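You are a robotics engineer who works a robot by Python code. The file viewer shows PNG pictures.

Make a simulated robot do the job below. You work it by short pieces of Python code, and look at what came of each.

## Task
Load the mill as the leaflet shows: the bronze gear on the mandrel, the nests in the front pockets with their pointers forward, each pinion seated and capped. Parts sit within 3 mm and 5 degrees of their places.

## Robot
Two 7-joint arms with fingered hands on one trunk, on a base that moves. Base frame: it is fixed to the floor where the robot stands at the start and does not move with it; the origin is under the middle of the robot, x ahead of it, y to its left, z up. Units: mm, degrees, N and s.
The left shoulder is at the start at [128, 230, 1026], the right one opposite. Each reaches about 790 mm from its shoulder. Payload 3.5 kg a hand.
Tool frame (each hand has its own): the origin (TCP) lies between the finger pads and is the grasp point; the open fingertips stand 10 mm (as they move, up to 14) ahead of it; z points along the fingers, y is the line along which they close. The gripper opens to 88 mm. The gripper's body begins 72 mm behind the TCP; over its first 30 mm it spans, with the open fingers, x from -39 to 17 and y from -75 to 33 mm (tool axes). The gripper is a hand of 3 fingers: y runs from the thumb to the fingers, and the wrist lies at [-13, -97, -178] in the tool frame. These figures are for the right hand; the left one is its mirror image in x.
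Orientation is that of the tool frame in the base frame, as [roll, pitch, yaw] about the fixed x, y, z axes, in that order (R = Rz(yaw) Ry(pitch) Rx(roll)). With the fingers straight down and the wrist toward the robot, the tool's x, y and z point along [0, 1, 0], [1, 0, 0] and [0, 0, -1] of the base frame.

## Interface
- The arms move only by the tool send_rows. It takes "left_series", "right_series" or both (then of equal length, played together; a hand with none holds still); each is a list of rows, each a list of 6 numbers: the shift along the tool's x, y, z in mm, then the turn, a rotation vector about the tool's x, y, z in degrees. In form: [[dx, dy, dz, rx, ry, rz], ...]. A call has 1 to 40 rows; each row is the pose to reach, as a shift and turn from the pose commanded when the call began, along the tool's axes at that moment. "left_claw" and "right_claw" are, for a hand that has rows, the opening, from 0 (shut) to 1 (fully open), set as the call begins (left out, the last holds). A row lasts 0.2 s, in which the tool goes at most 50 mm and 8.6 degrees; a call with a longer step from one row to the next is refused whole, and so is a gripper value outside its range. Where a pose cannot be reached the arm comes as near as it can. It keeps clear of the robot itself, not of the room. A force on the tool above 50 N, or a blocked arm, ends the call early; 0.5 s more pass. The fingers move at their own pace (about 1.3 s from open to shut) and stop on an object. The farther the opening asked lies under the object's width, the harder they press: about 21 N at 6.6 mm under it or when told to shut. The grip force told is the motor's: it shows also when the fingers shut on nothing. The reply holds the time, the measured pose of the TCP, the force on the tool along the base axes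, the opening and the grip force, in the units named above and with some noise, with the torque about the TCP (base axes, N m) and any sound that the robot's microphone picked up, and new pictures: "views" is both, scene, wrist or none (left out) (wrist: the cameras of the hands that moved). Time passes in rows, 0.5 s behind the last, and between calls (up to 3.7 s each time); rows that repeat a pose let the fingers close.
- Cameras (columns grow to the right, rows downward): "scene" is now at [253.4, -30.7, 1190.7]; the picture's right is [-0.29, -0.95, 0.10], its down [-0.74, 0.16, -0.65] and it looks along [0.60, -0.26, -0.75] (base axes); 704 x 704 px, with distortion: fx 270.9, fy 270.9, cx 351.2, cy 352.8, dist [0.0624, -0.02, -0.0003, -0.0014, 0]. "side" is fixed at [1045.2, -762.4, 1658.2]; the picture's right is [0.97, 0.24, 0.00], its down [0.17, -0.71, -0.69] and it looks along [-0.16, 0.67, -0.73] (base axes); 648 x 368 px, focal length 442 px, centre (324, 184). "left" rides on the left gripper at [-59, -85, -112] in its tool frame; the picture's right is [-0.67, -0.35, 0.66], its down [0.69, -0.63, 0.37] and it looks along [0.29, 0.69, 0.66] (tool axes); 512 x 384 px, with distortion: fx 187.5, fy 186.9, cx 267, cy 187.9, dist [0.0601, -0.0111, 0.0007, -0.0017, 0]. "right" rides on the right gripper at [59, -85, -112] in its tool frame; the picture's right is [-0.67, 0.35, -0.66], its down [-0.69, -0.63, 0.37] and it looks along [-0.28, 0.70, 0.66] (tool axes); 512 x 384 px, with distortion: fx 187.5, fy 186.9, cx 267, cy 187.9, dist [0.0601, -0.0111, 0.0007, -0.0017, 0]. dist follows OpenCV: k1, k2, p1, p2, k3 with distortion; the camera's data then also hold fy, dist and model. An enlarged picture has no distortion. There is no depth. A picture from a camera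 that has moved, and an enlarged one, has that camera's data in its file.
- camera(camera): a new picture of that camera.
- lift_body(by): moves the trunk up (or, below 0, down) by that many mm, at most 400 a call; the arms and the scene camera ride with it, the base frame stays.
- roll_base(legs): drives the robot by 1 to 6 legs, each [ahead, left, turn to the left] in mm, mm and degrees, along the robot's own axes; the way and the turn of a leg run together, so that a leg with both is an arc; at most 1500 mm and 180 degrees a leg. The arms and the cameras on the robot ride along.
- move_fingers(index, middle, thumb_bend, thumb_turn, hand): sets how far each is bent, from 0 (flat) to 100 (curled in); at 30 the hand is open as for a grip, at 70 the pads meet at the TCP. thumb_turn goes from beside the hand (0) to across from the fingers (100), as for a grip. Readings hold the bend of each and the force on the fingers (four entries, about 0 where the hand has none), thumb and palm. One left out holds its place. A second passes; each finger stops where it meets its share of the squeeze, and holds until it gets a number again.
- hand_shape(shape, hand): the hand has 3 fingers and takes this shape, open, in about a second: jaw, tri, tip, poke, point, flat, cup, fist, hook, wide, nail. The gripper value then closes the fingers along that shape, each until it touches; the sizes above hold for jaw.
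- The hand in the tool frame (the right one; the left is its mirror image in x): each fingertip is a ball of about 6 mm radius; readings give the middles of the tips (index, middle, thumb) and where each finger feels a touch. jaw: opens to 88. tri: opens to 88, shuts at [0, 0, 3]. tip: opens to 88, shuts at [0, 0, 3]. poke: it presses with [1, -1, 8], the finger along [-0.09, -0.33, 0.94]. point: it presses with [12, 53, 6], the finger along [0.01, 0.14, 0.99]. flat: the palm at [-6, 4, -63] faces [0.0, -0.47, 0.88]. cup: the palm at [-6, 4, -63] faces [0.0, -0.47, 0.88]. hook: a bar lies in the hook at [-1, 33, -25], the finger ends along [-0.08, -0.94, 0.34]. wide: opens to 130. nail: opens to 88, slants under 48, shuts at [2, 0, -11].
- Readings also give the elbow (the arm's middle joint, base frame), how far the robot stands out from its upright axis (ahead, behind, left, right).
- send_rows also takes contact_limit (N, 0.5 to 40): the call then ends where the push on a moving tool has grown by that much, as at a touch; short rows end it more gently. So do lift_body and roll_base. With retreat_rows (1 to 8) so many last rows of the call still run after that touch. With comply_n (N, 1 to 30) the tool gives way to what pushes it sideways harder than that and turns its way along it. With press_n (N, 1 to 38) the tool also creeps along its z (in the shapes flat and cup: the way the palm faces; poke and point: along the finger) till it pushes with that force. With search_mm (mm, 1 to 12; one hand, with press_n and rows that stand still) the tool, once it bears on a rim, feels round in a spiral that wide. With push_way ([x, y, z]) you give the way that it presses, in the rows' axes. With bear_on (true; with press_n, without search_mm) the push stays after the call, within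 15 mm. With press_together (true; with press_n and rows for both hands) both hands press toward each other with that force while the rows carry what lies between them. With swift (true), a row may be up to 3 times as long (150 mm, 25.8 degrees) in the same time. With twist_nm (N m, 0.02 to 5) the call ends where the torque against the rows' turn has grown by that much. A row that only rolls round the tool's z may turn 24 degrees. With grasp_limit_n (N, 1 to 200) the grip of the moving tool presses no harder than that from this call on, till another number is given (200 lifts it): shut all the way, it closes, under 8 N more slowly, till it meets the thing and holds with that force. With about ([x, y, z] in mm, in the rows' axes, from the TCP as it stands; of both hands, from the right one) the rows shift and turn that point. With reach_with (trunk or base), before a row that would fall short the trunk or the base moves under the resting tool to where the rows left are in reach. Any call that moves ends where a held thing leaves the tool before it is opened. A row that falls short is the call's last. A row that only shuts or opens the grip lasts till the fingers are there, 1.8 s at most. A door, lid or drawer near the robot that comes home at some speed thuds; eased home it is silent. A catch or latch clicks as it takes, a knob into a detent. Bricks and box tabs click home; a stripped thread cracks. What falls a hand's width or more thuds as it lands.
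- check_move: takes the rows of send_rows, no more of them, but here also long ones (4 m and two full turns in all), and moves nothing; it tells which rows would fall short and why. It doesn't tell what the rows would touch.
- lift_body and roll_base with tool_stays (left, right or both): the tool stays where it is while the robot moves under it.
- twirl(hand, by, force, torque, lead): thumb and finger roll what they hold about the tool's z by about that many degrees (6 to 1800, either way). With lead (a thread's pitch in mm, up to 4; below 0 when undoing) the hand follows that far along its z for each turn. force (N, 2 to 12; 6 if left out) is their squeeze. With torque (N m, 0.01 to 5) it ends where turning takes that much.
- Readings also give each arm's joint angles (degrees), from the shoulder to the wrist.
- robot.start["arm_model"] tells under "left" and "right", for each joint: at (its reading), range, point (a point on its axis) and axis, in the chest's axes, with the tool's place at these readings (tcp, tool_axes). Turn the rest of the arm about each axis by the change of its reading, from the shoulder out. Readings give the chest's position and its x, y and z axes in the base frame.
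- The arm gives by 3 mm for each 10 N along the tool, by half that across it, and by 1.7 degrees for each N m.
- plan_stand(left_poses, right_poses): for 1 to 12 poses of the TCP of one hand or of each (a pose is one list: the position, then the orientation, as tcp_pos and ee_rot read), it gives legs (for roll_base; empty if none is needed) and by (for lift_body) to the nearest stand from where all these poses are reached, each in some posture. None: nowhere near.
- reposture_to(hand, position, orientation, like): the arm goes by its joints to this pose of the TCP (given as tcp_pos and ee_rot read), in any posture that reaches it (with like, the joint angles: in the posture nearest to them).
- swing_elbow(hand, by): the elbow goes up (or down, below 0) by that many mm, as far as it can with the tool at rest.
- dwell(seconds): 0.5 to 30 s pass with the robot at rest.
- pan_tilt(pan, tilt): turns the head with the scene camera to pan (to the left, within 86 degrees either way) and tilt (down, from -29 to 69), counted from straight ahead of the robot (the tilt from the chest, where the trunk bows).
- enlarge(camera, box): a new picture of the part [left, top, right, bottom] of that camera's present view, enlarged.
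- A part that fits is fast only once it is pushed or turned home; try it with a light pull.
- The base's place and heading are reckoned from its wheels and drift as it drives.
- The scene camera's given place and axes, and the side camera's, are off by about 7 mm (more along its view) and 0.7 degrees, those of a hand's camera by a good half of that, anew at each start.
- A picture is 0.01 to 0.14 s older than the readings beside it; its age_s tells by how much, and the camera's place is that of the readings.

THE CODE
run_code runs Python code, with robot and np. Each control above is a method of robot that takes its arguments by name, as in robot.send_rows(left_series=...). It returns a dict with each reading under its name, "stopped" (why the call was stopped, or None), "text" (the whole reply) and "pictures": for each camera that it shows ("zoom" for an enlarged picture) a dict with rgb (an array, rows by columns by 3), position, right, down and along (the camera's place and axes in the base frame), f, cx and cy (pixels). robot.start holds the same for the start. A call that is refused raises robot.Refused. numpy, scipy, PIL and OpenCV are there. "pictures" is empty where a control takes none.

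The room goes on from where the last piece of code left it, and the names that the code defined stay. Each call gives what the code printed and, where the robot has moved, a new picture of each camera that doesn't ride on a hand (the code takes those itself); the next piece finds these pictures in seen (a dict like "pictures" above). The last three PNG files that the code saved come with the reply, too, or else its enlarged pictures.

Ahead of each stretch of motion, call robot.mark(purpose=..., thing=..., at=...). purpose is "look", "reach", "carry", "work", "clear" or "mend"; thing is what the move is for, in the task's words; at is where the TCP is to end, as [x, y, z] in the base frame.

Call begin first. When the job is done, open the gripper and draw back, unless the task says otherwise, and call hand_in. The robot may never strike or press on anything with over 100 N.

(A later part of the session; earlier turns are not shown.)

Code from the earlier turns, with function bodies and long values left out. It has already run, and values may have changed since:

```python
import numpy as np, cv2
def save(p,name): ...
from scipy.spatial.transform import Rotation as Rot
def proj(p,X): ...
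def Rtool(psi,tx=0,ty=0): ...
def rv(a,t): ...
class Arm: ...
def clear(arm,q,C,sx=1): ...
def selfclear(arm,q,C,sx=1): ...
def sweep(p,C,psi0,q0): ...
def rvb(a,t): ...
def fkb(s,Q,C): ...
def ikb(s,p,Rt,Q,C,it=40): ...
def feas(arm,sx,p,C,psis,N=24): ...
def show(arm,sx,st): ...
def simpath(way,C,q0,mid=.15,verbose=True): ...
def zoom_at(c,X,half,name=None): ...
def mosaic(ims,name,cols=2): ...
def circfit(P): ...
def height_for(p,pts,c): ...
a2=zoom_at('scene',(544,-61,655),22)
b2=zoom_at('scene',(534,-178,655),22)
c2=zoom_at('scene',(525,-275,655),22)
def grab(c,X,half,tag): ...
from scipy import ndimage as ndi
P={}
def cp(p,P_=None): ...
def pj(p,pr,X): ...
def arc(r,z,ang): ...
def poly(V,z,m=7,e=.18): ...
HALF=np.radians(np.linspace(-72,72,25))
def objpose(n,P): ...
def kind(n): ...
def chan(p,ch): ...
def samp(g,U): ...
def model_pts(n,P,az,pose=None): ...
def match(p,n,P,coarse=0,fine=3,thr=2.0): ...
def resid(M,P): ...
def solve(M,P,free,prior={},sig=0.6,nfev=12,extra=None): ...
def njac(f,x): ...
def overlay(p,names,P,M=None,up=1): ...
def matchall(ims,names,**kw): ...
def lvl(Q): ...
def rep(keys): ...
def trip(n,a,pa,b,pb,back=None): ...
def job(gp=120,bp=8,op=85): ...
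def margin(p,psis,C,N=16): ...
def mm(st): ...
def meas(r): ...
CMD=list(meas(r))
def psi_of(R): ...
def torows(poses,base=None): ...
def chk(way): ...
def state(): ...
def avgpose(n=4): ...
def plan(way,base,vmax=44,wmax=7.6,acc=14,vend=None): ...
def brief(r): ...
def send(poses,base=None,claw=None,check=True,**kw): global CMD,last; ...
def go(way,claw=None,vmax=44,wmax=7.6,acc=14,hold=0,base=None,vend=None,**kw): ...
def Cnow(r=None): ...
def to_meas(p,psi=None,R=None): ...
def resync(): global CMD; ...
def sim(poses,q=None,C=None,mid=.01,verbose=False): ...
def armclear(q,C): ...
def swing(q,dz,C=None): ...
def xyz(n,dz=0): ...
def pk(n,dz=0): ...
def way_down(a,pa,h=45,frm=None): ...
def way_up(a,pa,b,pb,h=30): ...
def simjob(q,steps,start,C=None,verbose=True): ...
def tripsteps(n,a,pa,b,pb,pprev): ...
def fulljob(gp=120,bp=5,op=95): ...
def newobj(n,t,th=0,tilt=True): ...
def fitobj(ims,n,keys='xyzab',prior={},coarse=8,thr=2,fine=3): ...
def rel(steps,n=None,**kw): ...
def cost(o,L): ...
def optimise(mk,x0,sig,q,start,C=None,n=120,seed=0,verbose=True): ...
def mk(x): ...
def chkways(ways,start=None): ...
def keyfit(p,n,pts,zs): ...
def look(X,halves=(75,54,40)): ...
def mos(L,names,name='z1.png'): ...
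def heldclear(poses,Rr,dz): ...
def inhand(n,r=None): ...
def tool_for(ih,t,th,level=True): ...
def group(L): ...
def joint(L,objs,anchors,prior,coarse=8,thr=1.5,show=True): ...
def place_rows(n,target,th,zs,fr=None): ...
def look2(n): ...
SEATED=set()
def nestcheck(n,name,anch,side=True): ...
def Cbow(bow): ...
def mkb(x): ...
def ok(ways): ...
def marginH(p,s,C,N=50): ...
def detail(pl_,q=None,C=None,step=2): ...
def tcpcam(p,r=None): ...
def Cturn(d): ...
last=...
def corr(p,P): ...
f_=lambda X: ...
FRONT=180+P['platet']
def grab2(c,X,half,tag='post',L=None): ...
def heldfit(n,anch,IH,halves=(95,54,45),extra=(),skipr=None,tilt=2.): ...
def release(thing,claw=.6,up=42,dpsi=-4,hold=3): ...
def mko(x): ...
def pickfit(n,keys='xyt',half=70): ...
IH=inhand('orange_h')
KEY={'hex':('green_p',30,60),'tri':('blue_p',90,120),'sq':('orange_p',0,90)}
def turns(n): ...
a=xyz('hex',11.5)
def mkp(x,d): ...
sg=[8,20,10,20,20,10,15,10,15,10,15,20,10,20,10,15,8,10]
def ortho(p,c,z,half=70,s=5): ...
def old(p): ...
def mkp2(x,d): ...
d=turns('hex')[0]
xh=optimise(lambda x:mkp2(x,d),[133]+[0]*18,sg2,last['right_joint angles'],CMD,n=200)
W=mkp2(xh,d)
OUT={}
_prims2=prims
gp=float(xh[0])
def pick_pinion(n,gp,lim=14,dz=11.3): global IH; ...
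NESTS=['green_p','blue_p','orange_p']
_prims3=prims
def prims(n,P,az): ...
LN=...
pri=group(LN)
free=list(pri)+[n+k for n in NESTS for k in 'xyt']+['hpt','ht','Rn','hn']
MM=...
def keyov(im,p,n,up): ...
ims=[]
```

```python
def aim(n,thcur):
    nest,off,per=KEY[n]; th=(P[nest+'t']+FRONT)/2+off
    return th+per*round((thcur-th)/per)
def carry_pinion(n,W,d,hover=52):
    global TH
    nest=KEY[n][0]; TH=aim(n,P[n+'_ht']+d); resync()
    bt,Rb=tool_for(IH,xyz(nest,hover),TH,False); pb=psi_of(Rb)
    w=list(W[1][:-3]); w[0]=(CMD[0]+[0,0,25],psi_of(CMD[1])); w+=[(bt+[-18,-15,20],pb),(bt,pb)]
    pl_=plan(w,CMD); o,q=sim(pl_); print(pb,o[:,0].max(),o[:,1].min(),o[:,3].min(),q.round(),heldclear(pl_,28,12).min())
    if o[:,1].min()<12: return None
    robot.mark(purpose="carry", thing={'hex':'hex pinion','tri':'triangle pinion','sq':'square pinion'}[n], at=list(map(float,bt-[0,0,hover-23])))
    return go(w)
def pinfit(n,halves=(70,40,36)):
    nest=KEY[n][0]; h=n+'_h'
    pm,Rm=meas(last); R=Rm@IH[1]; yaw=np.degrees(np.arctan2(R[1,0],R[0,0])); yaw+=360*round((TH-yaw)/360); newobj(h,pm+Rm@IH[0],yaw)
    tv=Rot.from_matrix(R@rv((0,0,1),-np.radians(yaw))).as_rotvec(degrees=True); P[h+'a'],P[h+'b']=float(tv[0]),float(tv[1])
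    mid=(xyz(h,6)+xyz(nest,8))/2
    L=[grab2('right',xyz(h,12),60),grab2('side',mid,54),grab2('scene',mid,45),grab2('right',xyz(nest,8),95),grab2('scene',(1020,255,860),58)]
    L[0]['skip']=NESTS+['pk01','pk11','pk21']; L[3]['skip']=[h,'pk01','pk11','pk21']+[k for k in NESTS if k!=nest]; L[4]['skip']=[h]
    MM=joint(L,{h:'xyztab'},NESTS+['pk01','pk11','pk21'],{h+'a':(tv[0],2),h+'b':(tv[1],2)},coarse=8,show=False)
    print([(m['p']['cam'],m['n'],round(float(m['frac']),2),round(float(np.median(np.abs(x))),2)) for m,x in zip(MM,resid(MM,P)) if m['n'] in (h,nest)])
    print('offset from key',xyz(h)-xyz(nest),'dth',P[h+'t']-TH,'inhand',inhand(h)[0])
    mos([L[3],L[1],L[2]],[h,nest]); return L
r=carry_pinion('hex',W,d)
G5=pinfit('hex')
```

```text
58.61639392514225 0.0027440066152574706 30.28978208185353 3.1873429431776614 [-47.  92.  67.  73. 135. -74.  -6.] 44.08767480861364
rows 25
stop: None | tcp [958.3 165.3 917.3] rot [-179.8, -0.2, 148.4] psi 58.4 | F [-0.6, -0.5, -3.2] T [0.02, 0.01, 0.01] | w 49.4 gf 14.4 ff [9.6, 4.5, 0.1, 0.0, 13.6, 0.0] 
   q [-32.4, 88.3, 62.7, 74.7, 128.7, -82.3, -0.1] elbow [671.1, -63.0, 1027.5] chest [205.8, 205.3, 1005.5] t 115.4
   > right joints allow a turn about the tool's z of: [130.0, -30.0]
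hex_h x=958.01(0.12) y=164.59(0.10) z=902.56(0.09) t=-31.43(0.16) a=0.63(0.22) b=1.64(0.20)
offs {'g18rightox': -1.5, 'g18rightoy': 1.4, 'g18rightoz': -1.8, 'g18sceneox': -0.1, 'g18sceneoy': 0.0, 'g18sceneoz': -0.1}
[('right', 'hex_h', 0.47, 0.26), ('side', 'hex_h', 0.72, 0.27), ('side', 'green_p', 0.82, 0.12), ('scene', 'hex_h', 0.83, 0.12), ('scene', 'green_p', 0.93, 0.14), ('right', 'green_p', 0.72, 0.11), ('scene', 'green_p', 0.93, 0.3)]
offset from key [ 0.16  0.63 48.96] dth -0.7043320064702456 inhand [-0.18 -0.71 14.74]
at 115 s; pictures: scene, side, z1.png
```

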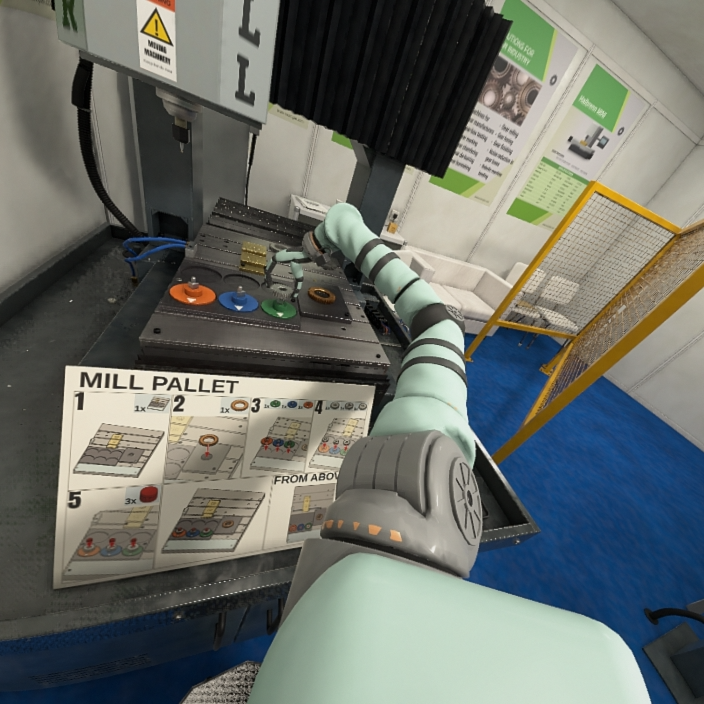

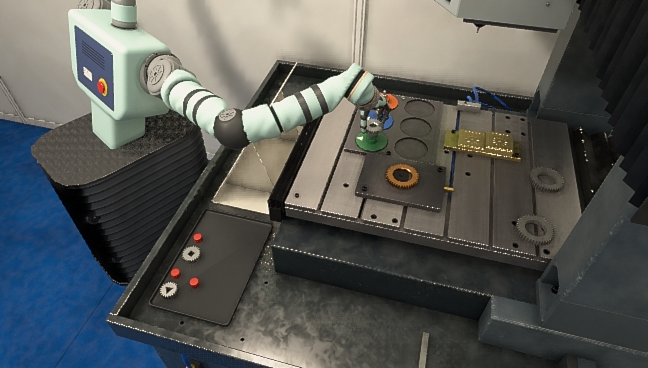

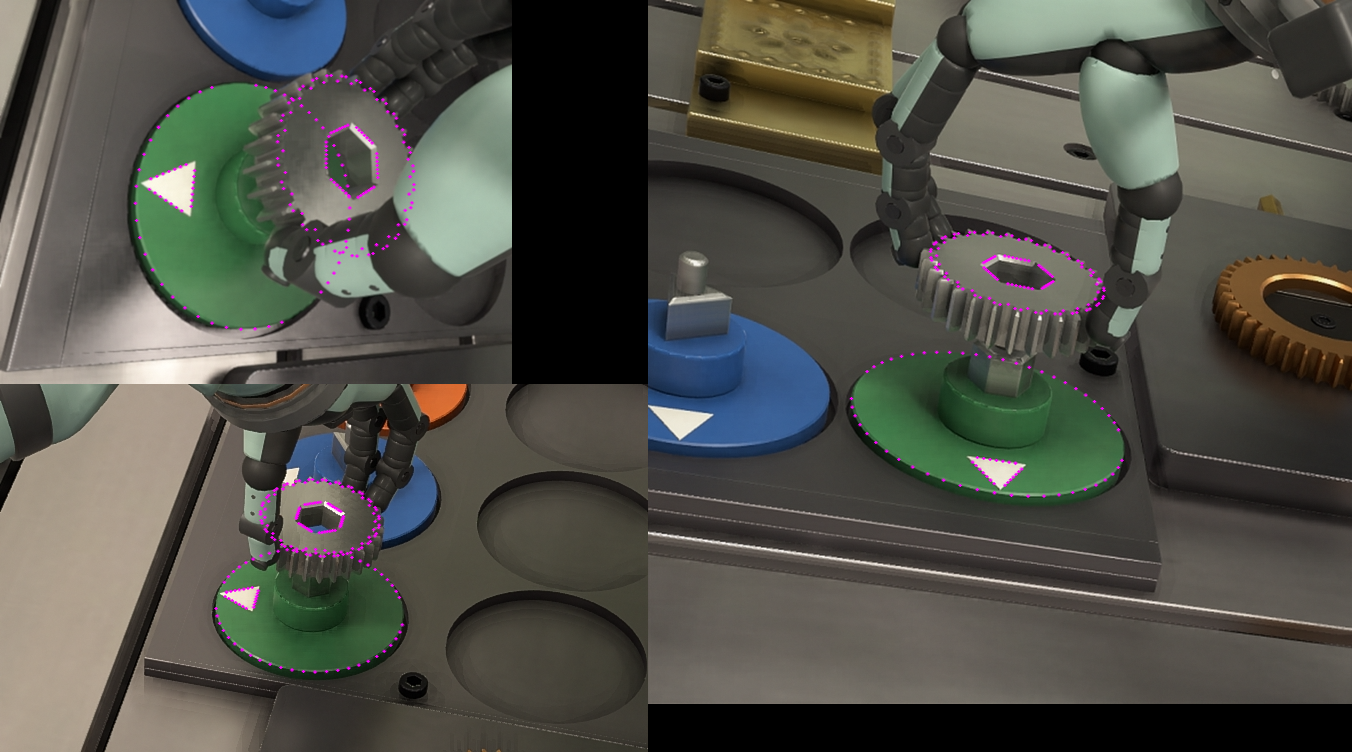

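```python
def seat_pinion(n,lim=6):
    global IH
    nest=KEY[n][0]; h=n+'_h'; IH=inhand(h); z0=P[h+'z']; zs=P[nest+'z']+23
    zz=[z0-1.5,z0-5,z0-9,zs+14.5,zs+12.5,zs+10.5,zs+8,zs+5,zs+2,zs,zs-1.5]
    r=send(place_rows(h,xyz(nest),TH,zz,fr=[.6]),contact_limit=lim)
    pm,Rm=meas(r); print('above seat by',(pm+Rm@IH[0])[2]-zs); return r
r=seat_pinion('hex')
G5=pinfit('hex')
```

```text
stop: stopped in row 11 (right hand): the force on the tool changed by as much as was asked; the commanded pose now lies on the row's line, as far along as the tool got | tcp [957.6 165.7 891.8] rot [180.0, 1.6, 149.2] psi 59.2 | F [0.5, 1.2, 1.4] T [-0.04, 0.0, -0.02] | w 50.7 gf 13.6 ff [9.9, 4.8, 0.0, 0.0, 13.7, 0.1] 
   q [-31.3, 86.1, 58.9, 77.6, 125.6, -77.7, -2.6] elbow [668.9, -69.5, 1018.6] chest [205.6, 205.9, 1006.2] t 118.4
   > right joints allow a turn about the tool's z of: [140.0, -40.0]
   > stopped in row 11 (right hand): the force on the tool changed by as much as was asked; the commanded pose now lies on the row's line, as far along as the tool got
above seat by 0.46619517198519134
hex_h x=957.46(0.12) y=163.72(0.09) z=878.14(0.09) t=-29.50(0.17) a=-0.03(0.23) b=0.03(0.21)
offs {'g19rightox': -1.6, 'g19rightoy': 0.1, 'g19rightoz': -1.1, 'g19sceneox': 0.3, 'g19sceneoy': 0.1, 'g19sceneoz': -0.2}
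[('right', 'hex_h', 0.6, 0.25), ('side', 'hex_h', 0.69, 0.28), ('side', 'green_p', 0.75, 0.5), ('scene', 'hex_h', 0.78, 0.15), ('scene', 'green_p', 0.77, 0.2), ('right', 'green_p', 0.69, 0.11), ('scene', 'green_p', 0.75, 0.2)]
offset from key [-0.39 -0.23 24.54] dth 1.2230011145535613 inhand [-0.51 -1.77 13.68]
at 118 s; pictures: scene, side, z1.png
```

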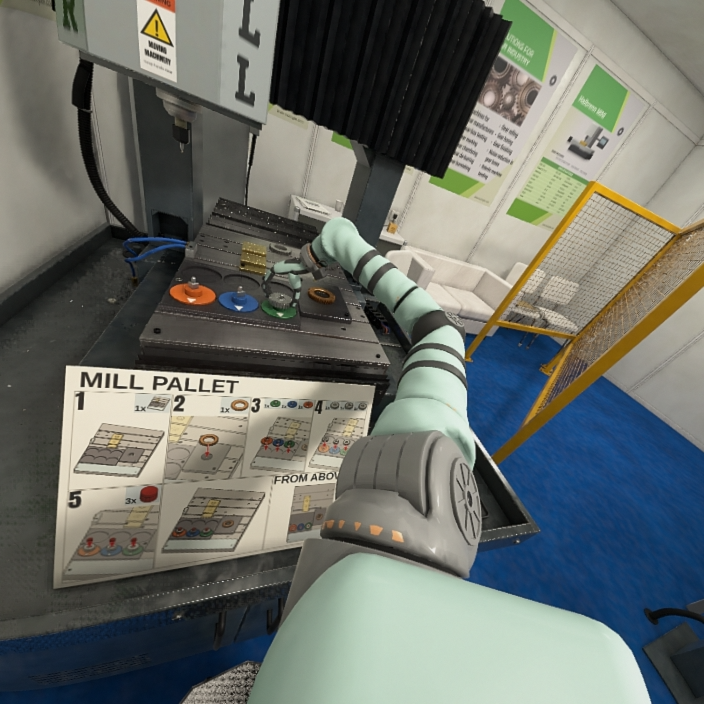

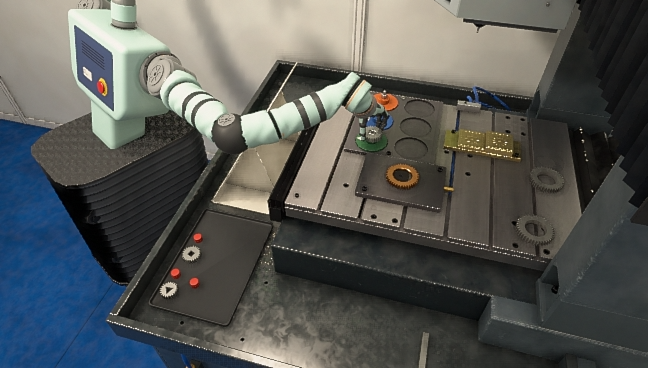

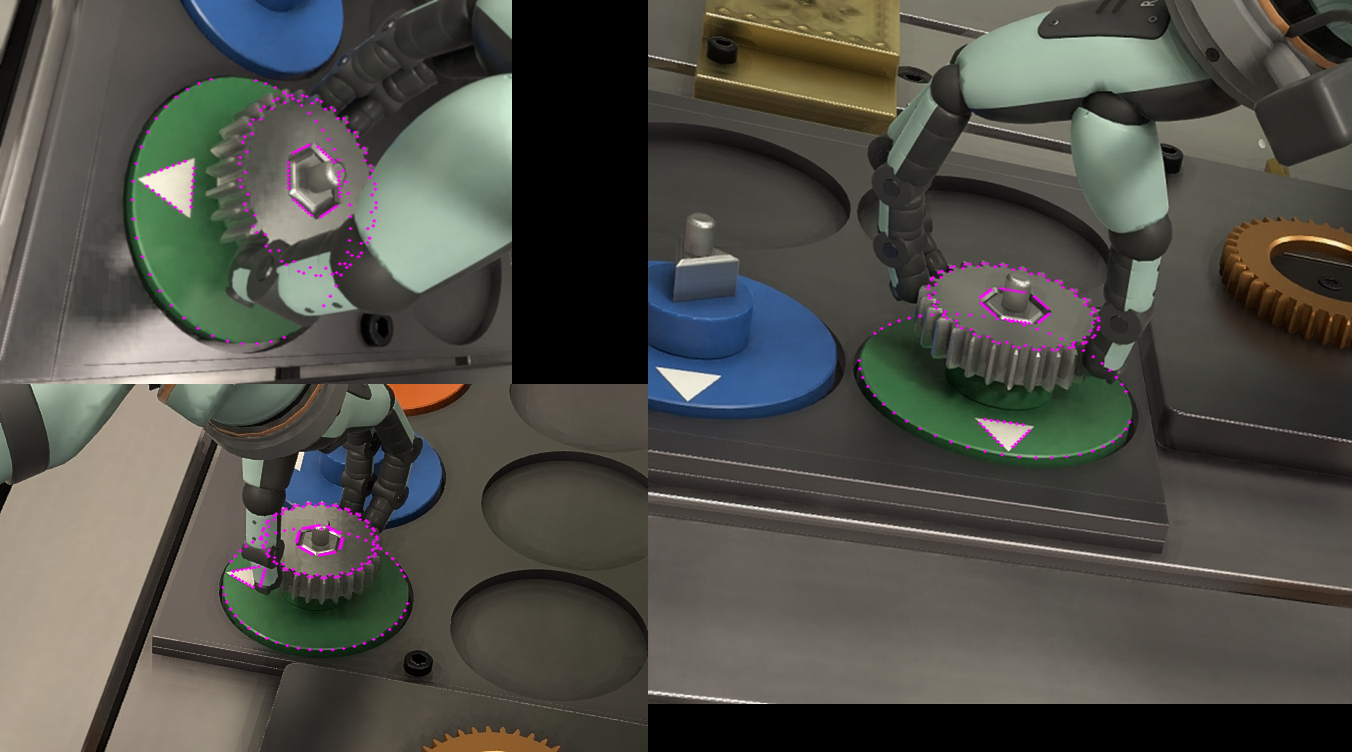

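```python
r=release('hex pinion',claw=.77,up=32,dpsi=-3)
def seatcheck(n):
    nest=KEY[n][0]; h=n+'_h'; mid=xyz(nest,18)
    L=[grab2('right',xyz(h,12),50),grab2('side',mid,54),grab2('scene',mid,45),grab2('right',xyz(nest,8),85),grab2('scene',(1020,255,860),58),grab2('side',(1020,255,860),54)]
    A=['pk01','pk11','pk21']; L[0]['skip']=[nest]+A; L[3]['skip']=[h]+A; L[4]['skip']=L[5]['skip']=[h,nest]
    MM=joint(L,{h:'xyztab',nest:'xyt'},A,{h+'a':(0,2),h+'b':(0,2)},coarse=6,show=False)
    nm={'hex':'green','tri':'blue','sq':'orange'}[n]
    print('pinion-nest',xyz(h)-xyz(nest),'nest-pocket',xyz(nest)-pk(nm),'pointer',P[nest+'t']-FRONT,'pinion vs nominal',(P[h+'t']-FRONT-KEY[n][1]+KEY[n][2]/2)%KEY[n][2]-KEY[n][2]/2)
    mos([L[3],L[1],L[2]],[]); return L
G5=seatcheck('hex')
a=xyz('tri',11); b=xyz('blue_p',36); resync(); d=turns('tri')[1]; print(d)
def mkq(x,d):
    gp=x[0]; pb=gp+d; s=CMD[0]
    return [[((s[0]-85,s[1]*.45-10+x[1],945),(psi_of(CMD[1])+40)/2+x[2]),((770+x[3],-105+x[4],920),40+x[5]),((640+x[15],(a[1]-190)/2+x[6],800),45+x[7]),(a+[12,(-190-a[1])*.1,65],gp),(a+[0,0,30],gp),(a,gp)],
            [(a+[0,0,25],gp),(a+[22,(-190-a[1])*.15,75],gp),((650+x[15],(a[1]-190)/2+x[8],815),45+x[9]),((765+x[10],-105+x[11],925),42+x[12]),((b[0]-88,b[1]*.5+x[13],955),(pb+42)/2+x[14]),(b+[-15,-15,48],pb),(b+[0,0,28],pb),(b,pb)]]
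xt=optimise(lambda x:mkq(x,d),[48]+[0]*15,[2]+sg[1:16],last['right_joint angles'],CMD,n=100)
W=mkq(xt,d); print(chkways(W))
```

```text
stop: None | tcp [953.1 163.  922.2] rot [179.8, 0.1, 146.2] psi 56.2 | F [0.1, 0.0, 0.8] T [-0.01, 0.01, -0.02] | w 69.2 gf 0.2 ff [0.2, 0.1, 0.1, 0.0, 0.1, 0.0] 
   q [-33.0, 86.8, 65.1, 77.1, 126.4, -83.0, 3.7] elbow [667.8, -68.5, 1028.9] chest [206.0, 205.8, 1006.2] t 121.1
   > right joints allow a turn about the tool's z of: [130.0, -40.0]
hex_h x=957.45(0.10) y=163.70(0.12) z=878.14(0.09) t=-29.45(0.13) a=-0.03(0.21) b=0.00(0.18)
green_p x=957.66(0.12) y=163.85(0.13) t=180.14(0.24)
offs {'g20rightox': 0.1, 'g20rightoy': -0.2, 'g20rightoz': -0.6, 'g20sceneox': -0.2, 'g20sceneoy': 0.2, 'g20sceneoz': -0.0}
pinion-nest [-0.2  -0.16 24.54] nest-pocket [-0.85  0.34 -5.37] pointer 1.685228891835834 pinion vs nominal 2.0910336617596386
-2.728113579590172
best 35.2 [52.  10.2  1.9 -8.1 -2.8 -1.   1.8 10.5 -9.5  0.8 17.8 15.5 -2.4 -1.5  3.8  0. ]
  n=21 err 0 clr 29@20 self 70 marg 17/j5@13 [ -33.    6.  104.   70.  132. -136.  -51.] [ 341. -123.  822.]
  n=23 err 0 clr 34@0 self 70 marg 16/j1@10 [-37. 101.  51.  78. 121. -61.  14.] [ 693.  -17. 1066.]
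every row is in reach
at 121 s; pictures: scene, side, z1.png
```

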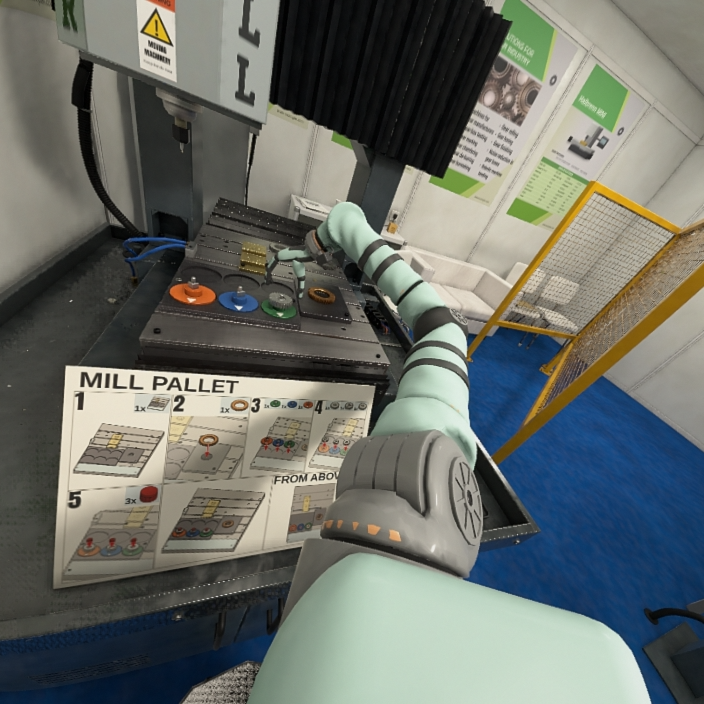

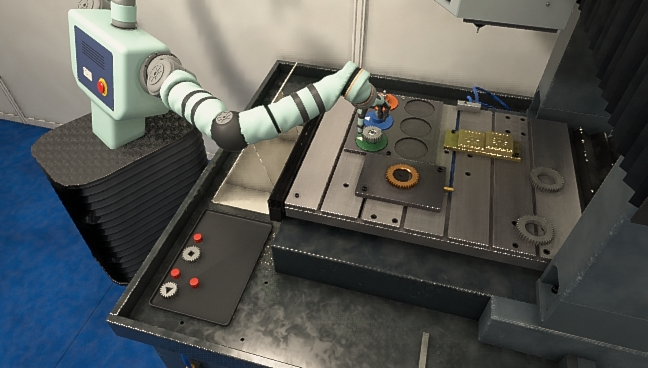

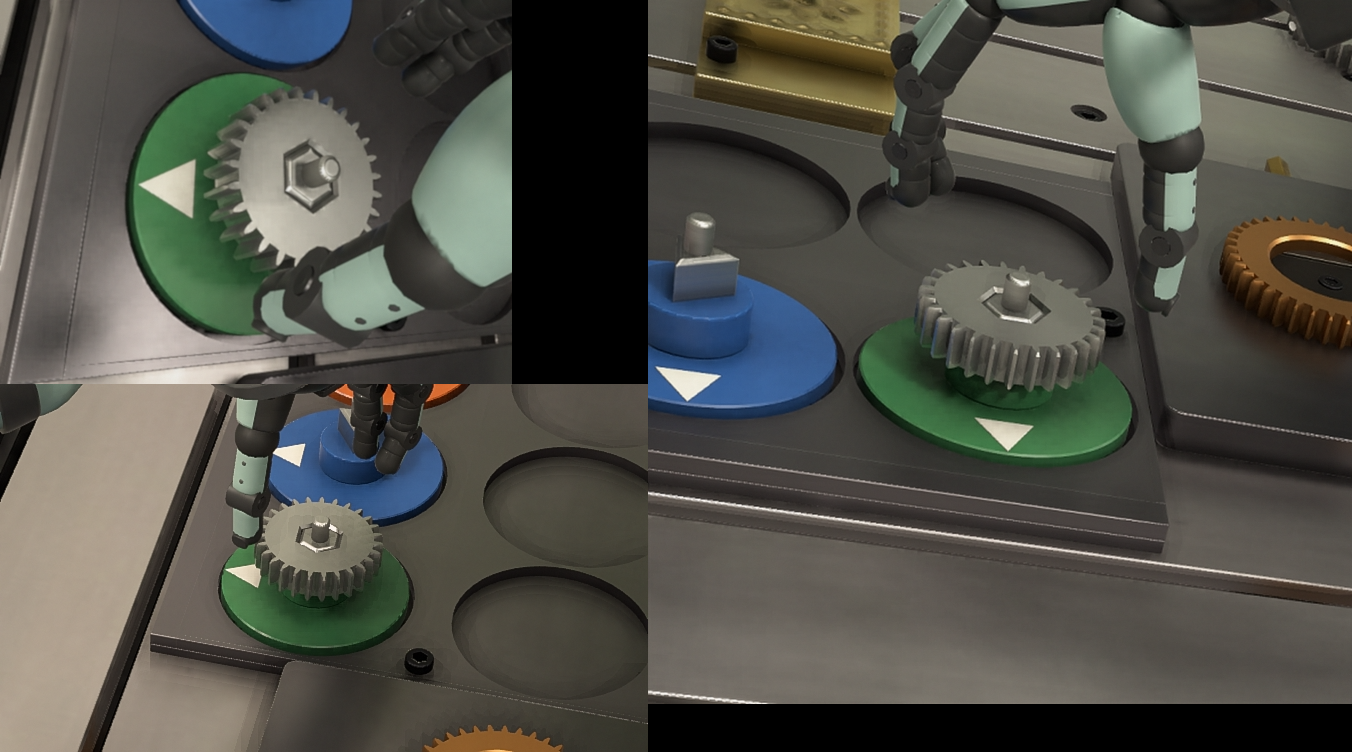

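```python
robot.mark(purpose="reach", thing="triangle pinion", at=list(map(float,a)))
gp=float(xt[0]); r=go(W[0][:-1],claw=.64)
G5=pickfit('tri',half=55)
```

```text
rows 20
stop: None | tcp [ 526.7 -291.4  685.4] rot [180.0, 0.1, 142.3] psi 52.3 | F [-0.3, 0.6, 0.7] T [-0.02, 0.0, -0.01] | w 58.0 gf 0.0 ff [0.1, 0.1, 0.0, 0.1, 0.1, 0.0] 
   q [-37.4, 5.7, 100.6, 73.6, 138.0, -135.2, -47.8] elbow [328.0, -131.9, 841.1] chest [202.4, 204.1, 1005.7] t 126.1
   > right joints allow a turn about the tool's z of: [70.0, -160.0]
tri_s x=526.79(0.07) y=-292.64(0.06) t=34.09(0.26) [('right', np.float64(0.92), 0.31)]
shift [-0.53 -0.82  0.  ]
at 126 s; pictures: scene, side, z1.png
```

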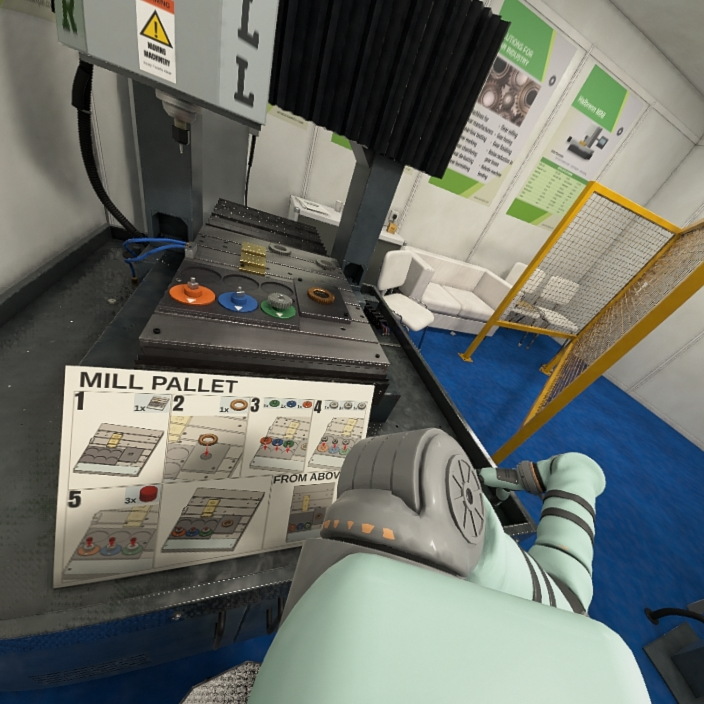

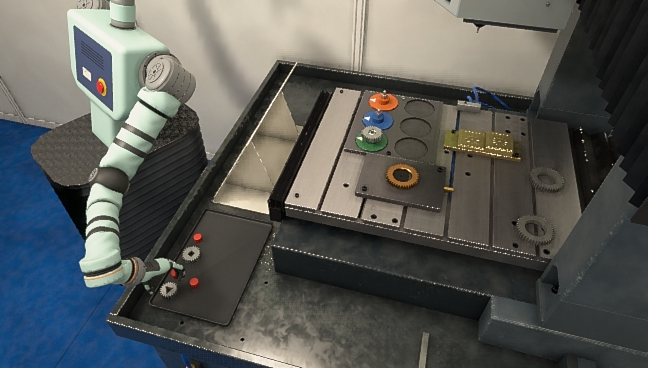

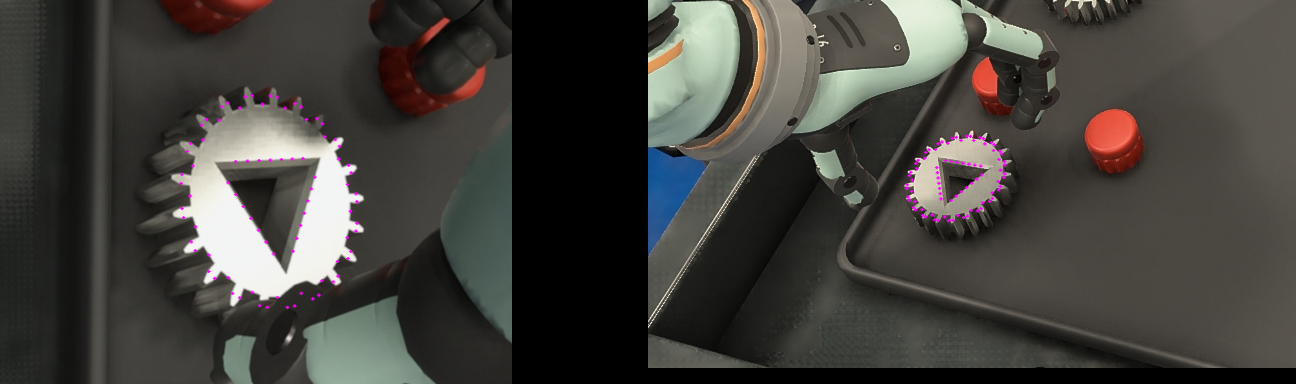

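```python
r=pick_pinion('tri',gp,dz=10.6)
```

```text
rows 8
stop: None | tcp [ 527.1 -291.9  657.6] rot [-179.9, 0.1, 141.8] psi 51.8 | F [-0.4, -0.4, 0.6] T [0.0, -0.04, 0.03] | w 58.0 gf 0.1 ff [0.0, 0.1, 0.0, 0.0, 0.0, 0.0] 
   q [-33.3, 6.0, 103.1, 70.6, 132.4, -134.8, -51.3] elbow [341.8, -124.5, 824.6] chest [202.4, 204.1, 1005.6] t 128.2
   > right joints allow a turn about the tool's z of: [70.0, -160.0]
stop: None | tcp [ 527.1 -291.9  657.2] rot [-179.9, 0.1, 141.8] psi 51.8 | F [0.0, 0.1, 0.2] T [0.01, -0.01, 0.01] | w 38.0 gf 14.4 ff [7.8, 5.2, 0.0, 0.0, 13.0, 0.0] 
   q [-33.3, 6.0, 103.1, 70.6, 132.4, -134.8, -51.3] elbow [341.8, -124.5, 824.6] chest [202.5, 204.0, 1005.6] t 129.6
   > right joints allow a turn about the tool's z of: [70.0, -160.0]
[[4.7, 23.1, 2.8], [-9.7, 22.8, 3.7], [0.0, -27.7, 3.4]]
tri_h x=526.90(0.64) y=-294.49(0.24) z=645.16(0.65) t=33.27(0.30) a=0.00(0.52) b=-0.28(0.49) [('right', np.float64(0.76), 0.3)]
[-1.42 -2.14 12.05]
at 130 s; pictures: scene, side, z1.png
```

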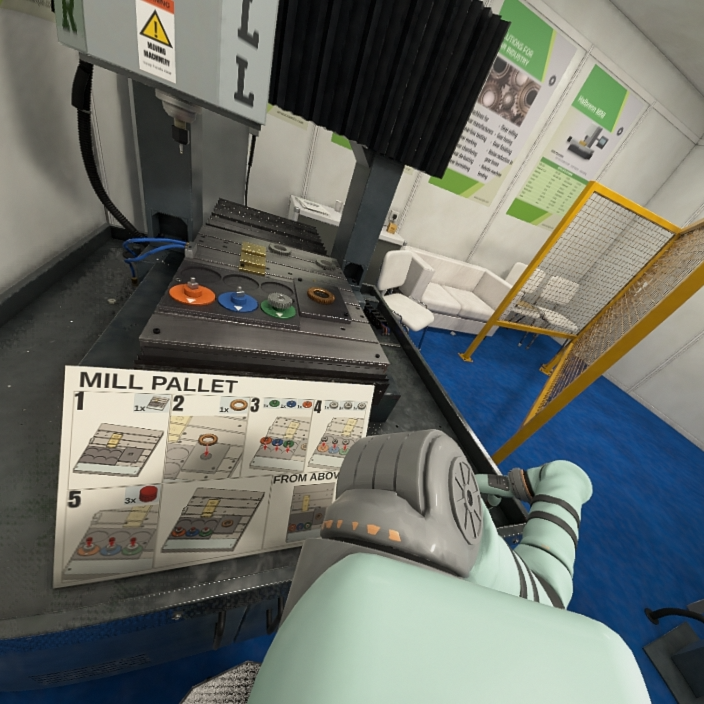

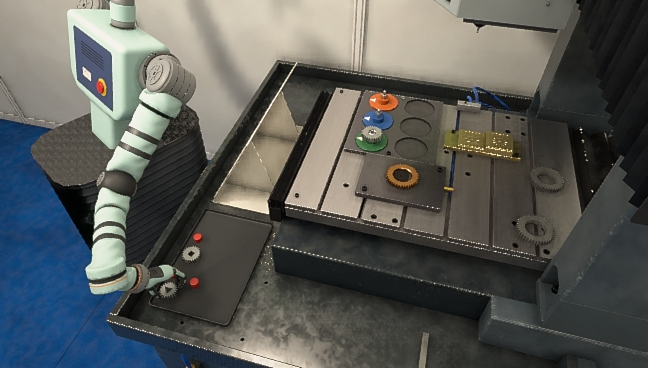

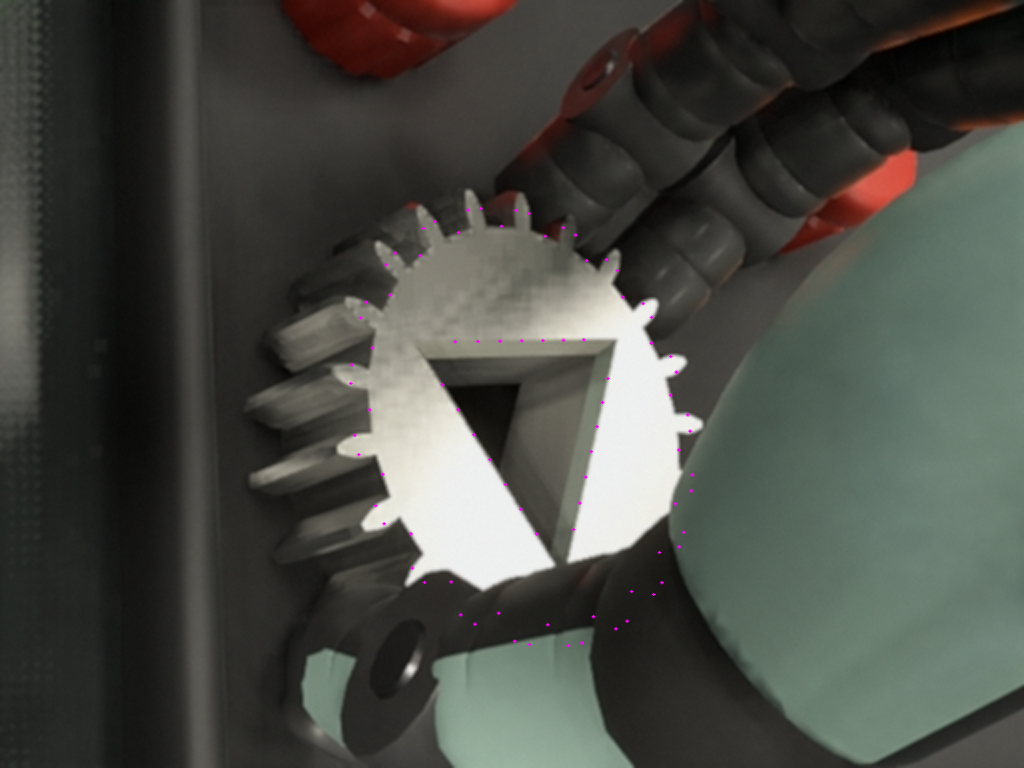

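```python
r=carry_pinion('tri',W,d,hover=53)
G5=pinfit('tri')
```

```text
48.30434612433106 0.0011960149526597694 33.9063625142604 15.791963996169343 [-37. 103.  56.  75. 122. -66.  16.] 44.06657226489811
rows 23
stop: None | tcp [962.1 258.9 919.6] rot [-179.9, -0.2, 138.2] psi 48.2 | F [0.0, -0.2, -0.1] T [0.0, -0.01, 0.02] | w 36.8 gf 13.8 ff [8.2, 5.8, 0.0, 0.0, 13.4, 0.1] 
   q [-39.4, 101.3, 59.2, 76.7, 121.6, -66.9, 17.3] elbow [690.4, -14.6, 1074.6] chest [205.2, 205.1, 1006.5] t 135.4
   > right joints allow a turn about the tool's z of: [130.0, -30.0]
tri_h x=961.25(0.16) y=254.01(0.14) z=906.12(0.12) t=29.71(0.28) a=0.54(0.41) b=1.06(0.37)
offs {'g21rightox': -0.9, 'g21rightoy': -0.9, 'g21rightoz': -1.5, 'g21sceneox': -0.4, 'g21sceneoy': -0.0, 'g21sceneoz': 0.0}
[('right', 'tri_h', 0.51, 0.4), ('side', 'tri_h', 0.83, 0.29), ('side', 'blue_p', 0.85, 0.39), ('scene', 'tri_h', 0.68, 0.46), ('scene', 'blue_p', 0.93, 0.2), ('right', 'blue_p', 0.76, 0.23), ('scene', 'blue_p', 0.93, 0.13)]
offset from key [ 0.53 -1.81 52.52] dth -0.05710725743473333 inhand [-2.67 -4.19 13.48]
at 135 s; pictures: scene, side, z1.png
```

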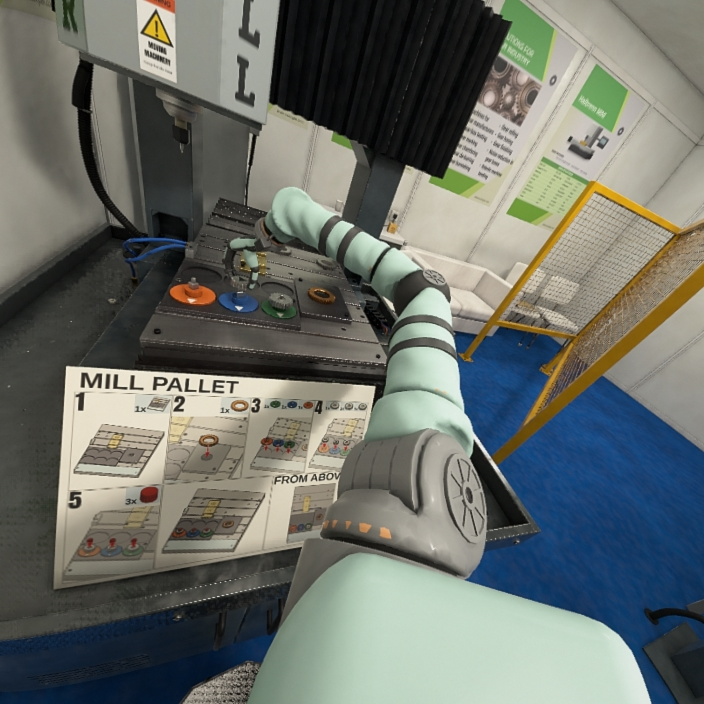

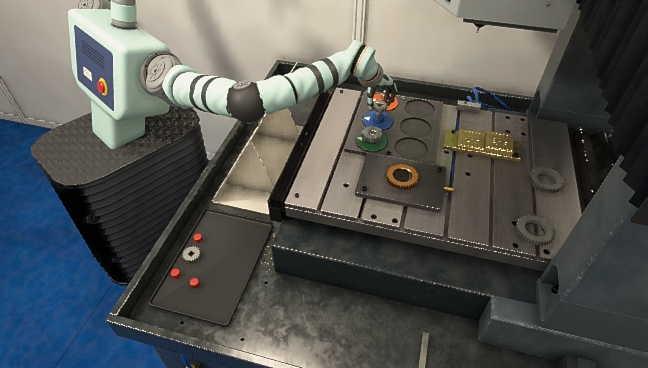

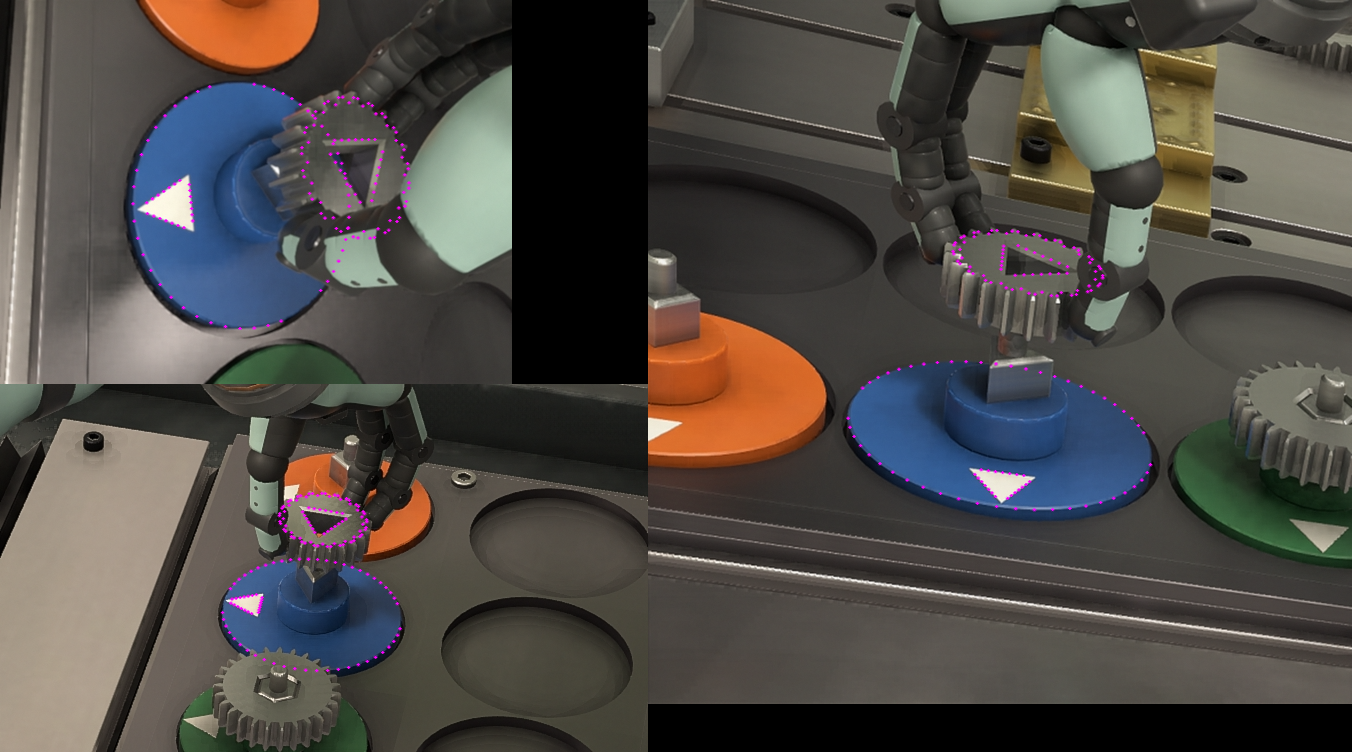

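```python
def seat_pinion(n,lim=6):
    global IH
    nest=KEY[n][0]; h=n+'_h'; IH=inhand(h); z0=P[h+'z']; zs=P[nest+'z']+24.5
    zz=[z0-1,z0-4,z0-8.5,zs+15,zs+12.5,zs+10.5,zs+8,zs+5,zs+2,zs,zs-1.8]
    r=send(place_rows(h,xyz(nest),TH,zz,fr=[.6]),contact_limit=lim)
    pm,Rm=meas(r); print('above seat by',(pm+Rm@IH[0])[2]-zs); return r
r=seat_pinion('tri')
G5=pinfit('tri')
```

```text
stop: None | tcp [961.4 259.4 890.3] rot [179.5, 0.8, 138.2] psi 48.2 | F [0.0, -0.3, 1.1] T [0.0, 0.0, 0.0] | w 35.7 gf 14.1 ff [8.6, 5.9, 0.0, 0.0, 14.0, 0.0] 
   q [-40.3, 100.9, 55.0, 79.2, 118.6, -59.9, 16.2] elbow [691.3, -18.5, 1067.7] chest [205.6, 204.3, 1006.8] t 138.0
   > right joints allow a turn about the tool's z of: [130.0, -30.0]
above seat by -1.2758111825344258
tri_h x=961.69(0.18) y=255.44(0.16) z=877.24(0.14) t=30.61(0.34) a=0.08(0.40) b=-0.39(0.47)
offs {'g22rightox': -0.0, 'g22rightoy': 0.7, 'g22rightoz': -0.6, 'g22sceneox': -1.0, 'g22sceneoy': 0.1, 'g22sceneoz': 0.3}
[('right', 'tri_h', 0.55, 0.56), ('side', 'tri_h', 0.86, 0.24), ('side', 'blue_p', 0.63, 1.55), ('scene', 'tri_h', 0.49, 1.22), ('scene', 'blue_p', 0.66, 1.96), ('right', 'blue_p', 0.76, 0.29), ('scene', 'blue_p', 0.82, 1.68)]
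offset from key [ 0.97 -0.37 23.64] dth 0.838784214389598 inhand [-2.67 -2.87 13.07]
at 138 s; pictures: scene, side, z1.png
```

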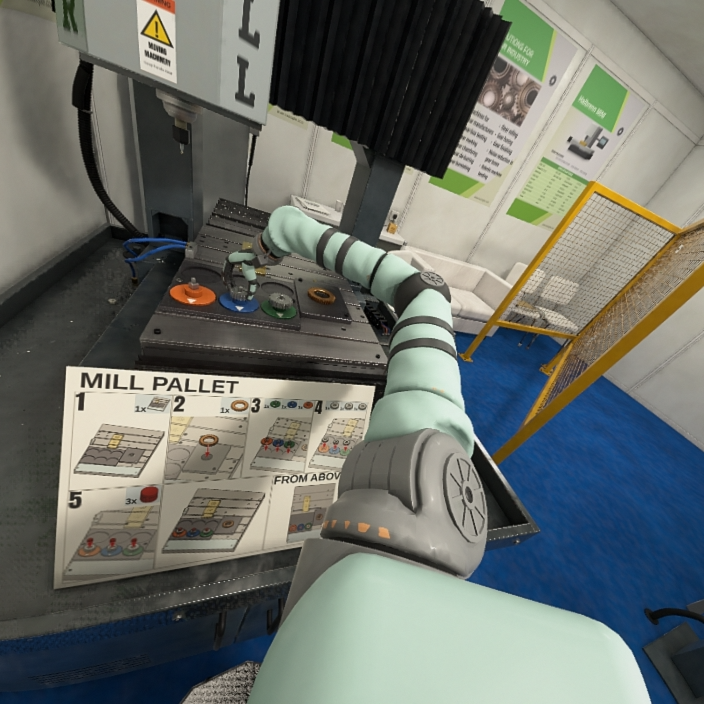

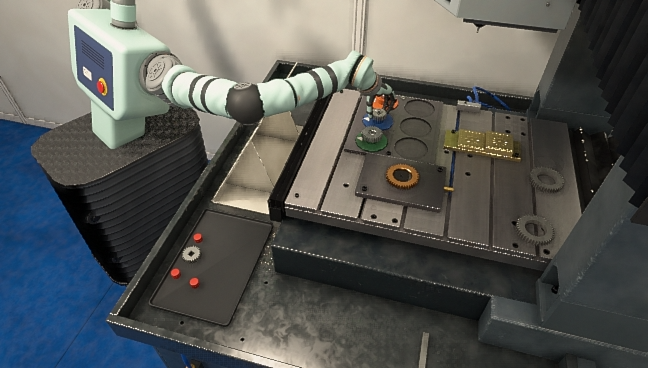

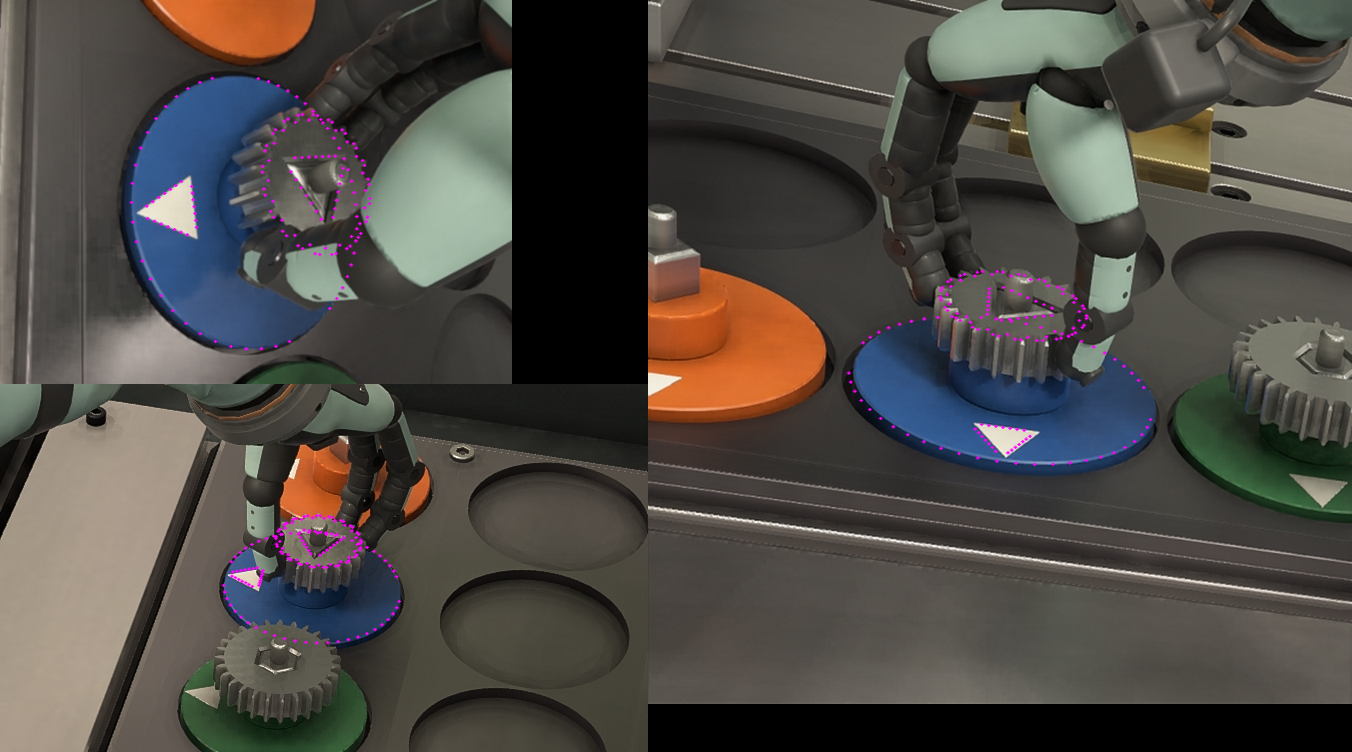

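```python
G5=seatcheck('tri')
```

```text
tri_h x=961.67(0.16) y=254.27(0.17) z=878.08(0.12) t=30.59(0.26) a=0.05(0.36) b=0.05(0.33)
blue_p x=961.19(0.14) y=254.51(0.15) t=180.86(0.23)
offs {'g23rightox': 0.2, 'g23rightoy': -0.6, 'g23rightoz': 0.0, 'g23sceneox': -0.4, 'g23sceneoy': -0.1, 'g23sceneoz': 0.0}
pinion-nest [ 0.47 -0.24 24.48] nest-pocket [ 0.22 -0.87 -5.37] pointer 2.4059326080965775 pinion vs nominal 2.1346152516559584
at 138 s; pictures: z1.png
```

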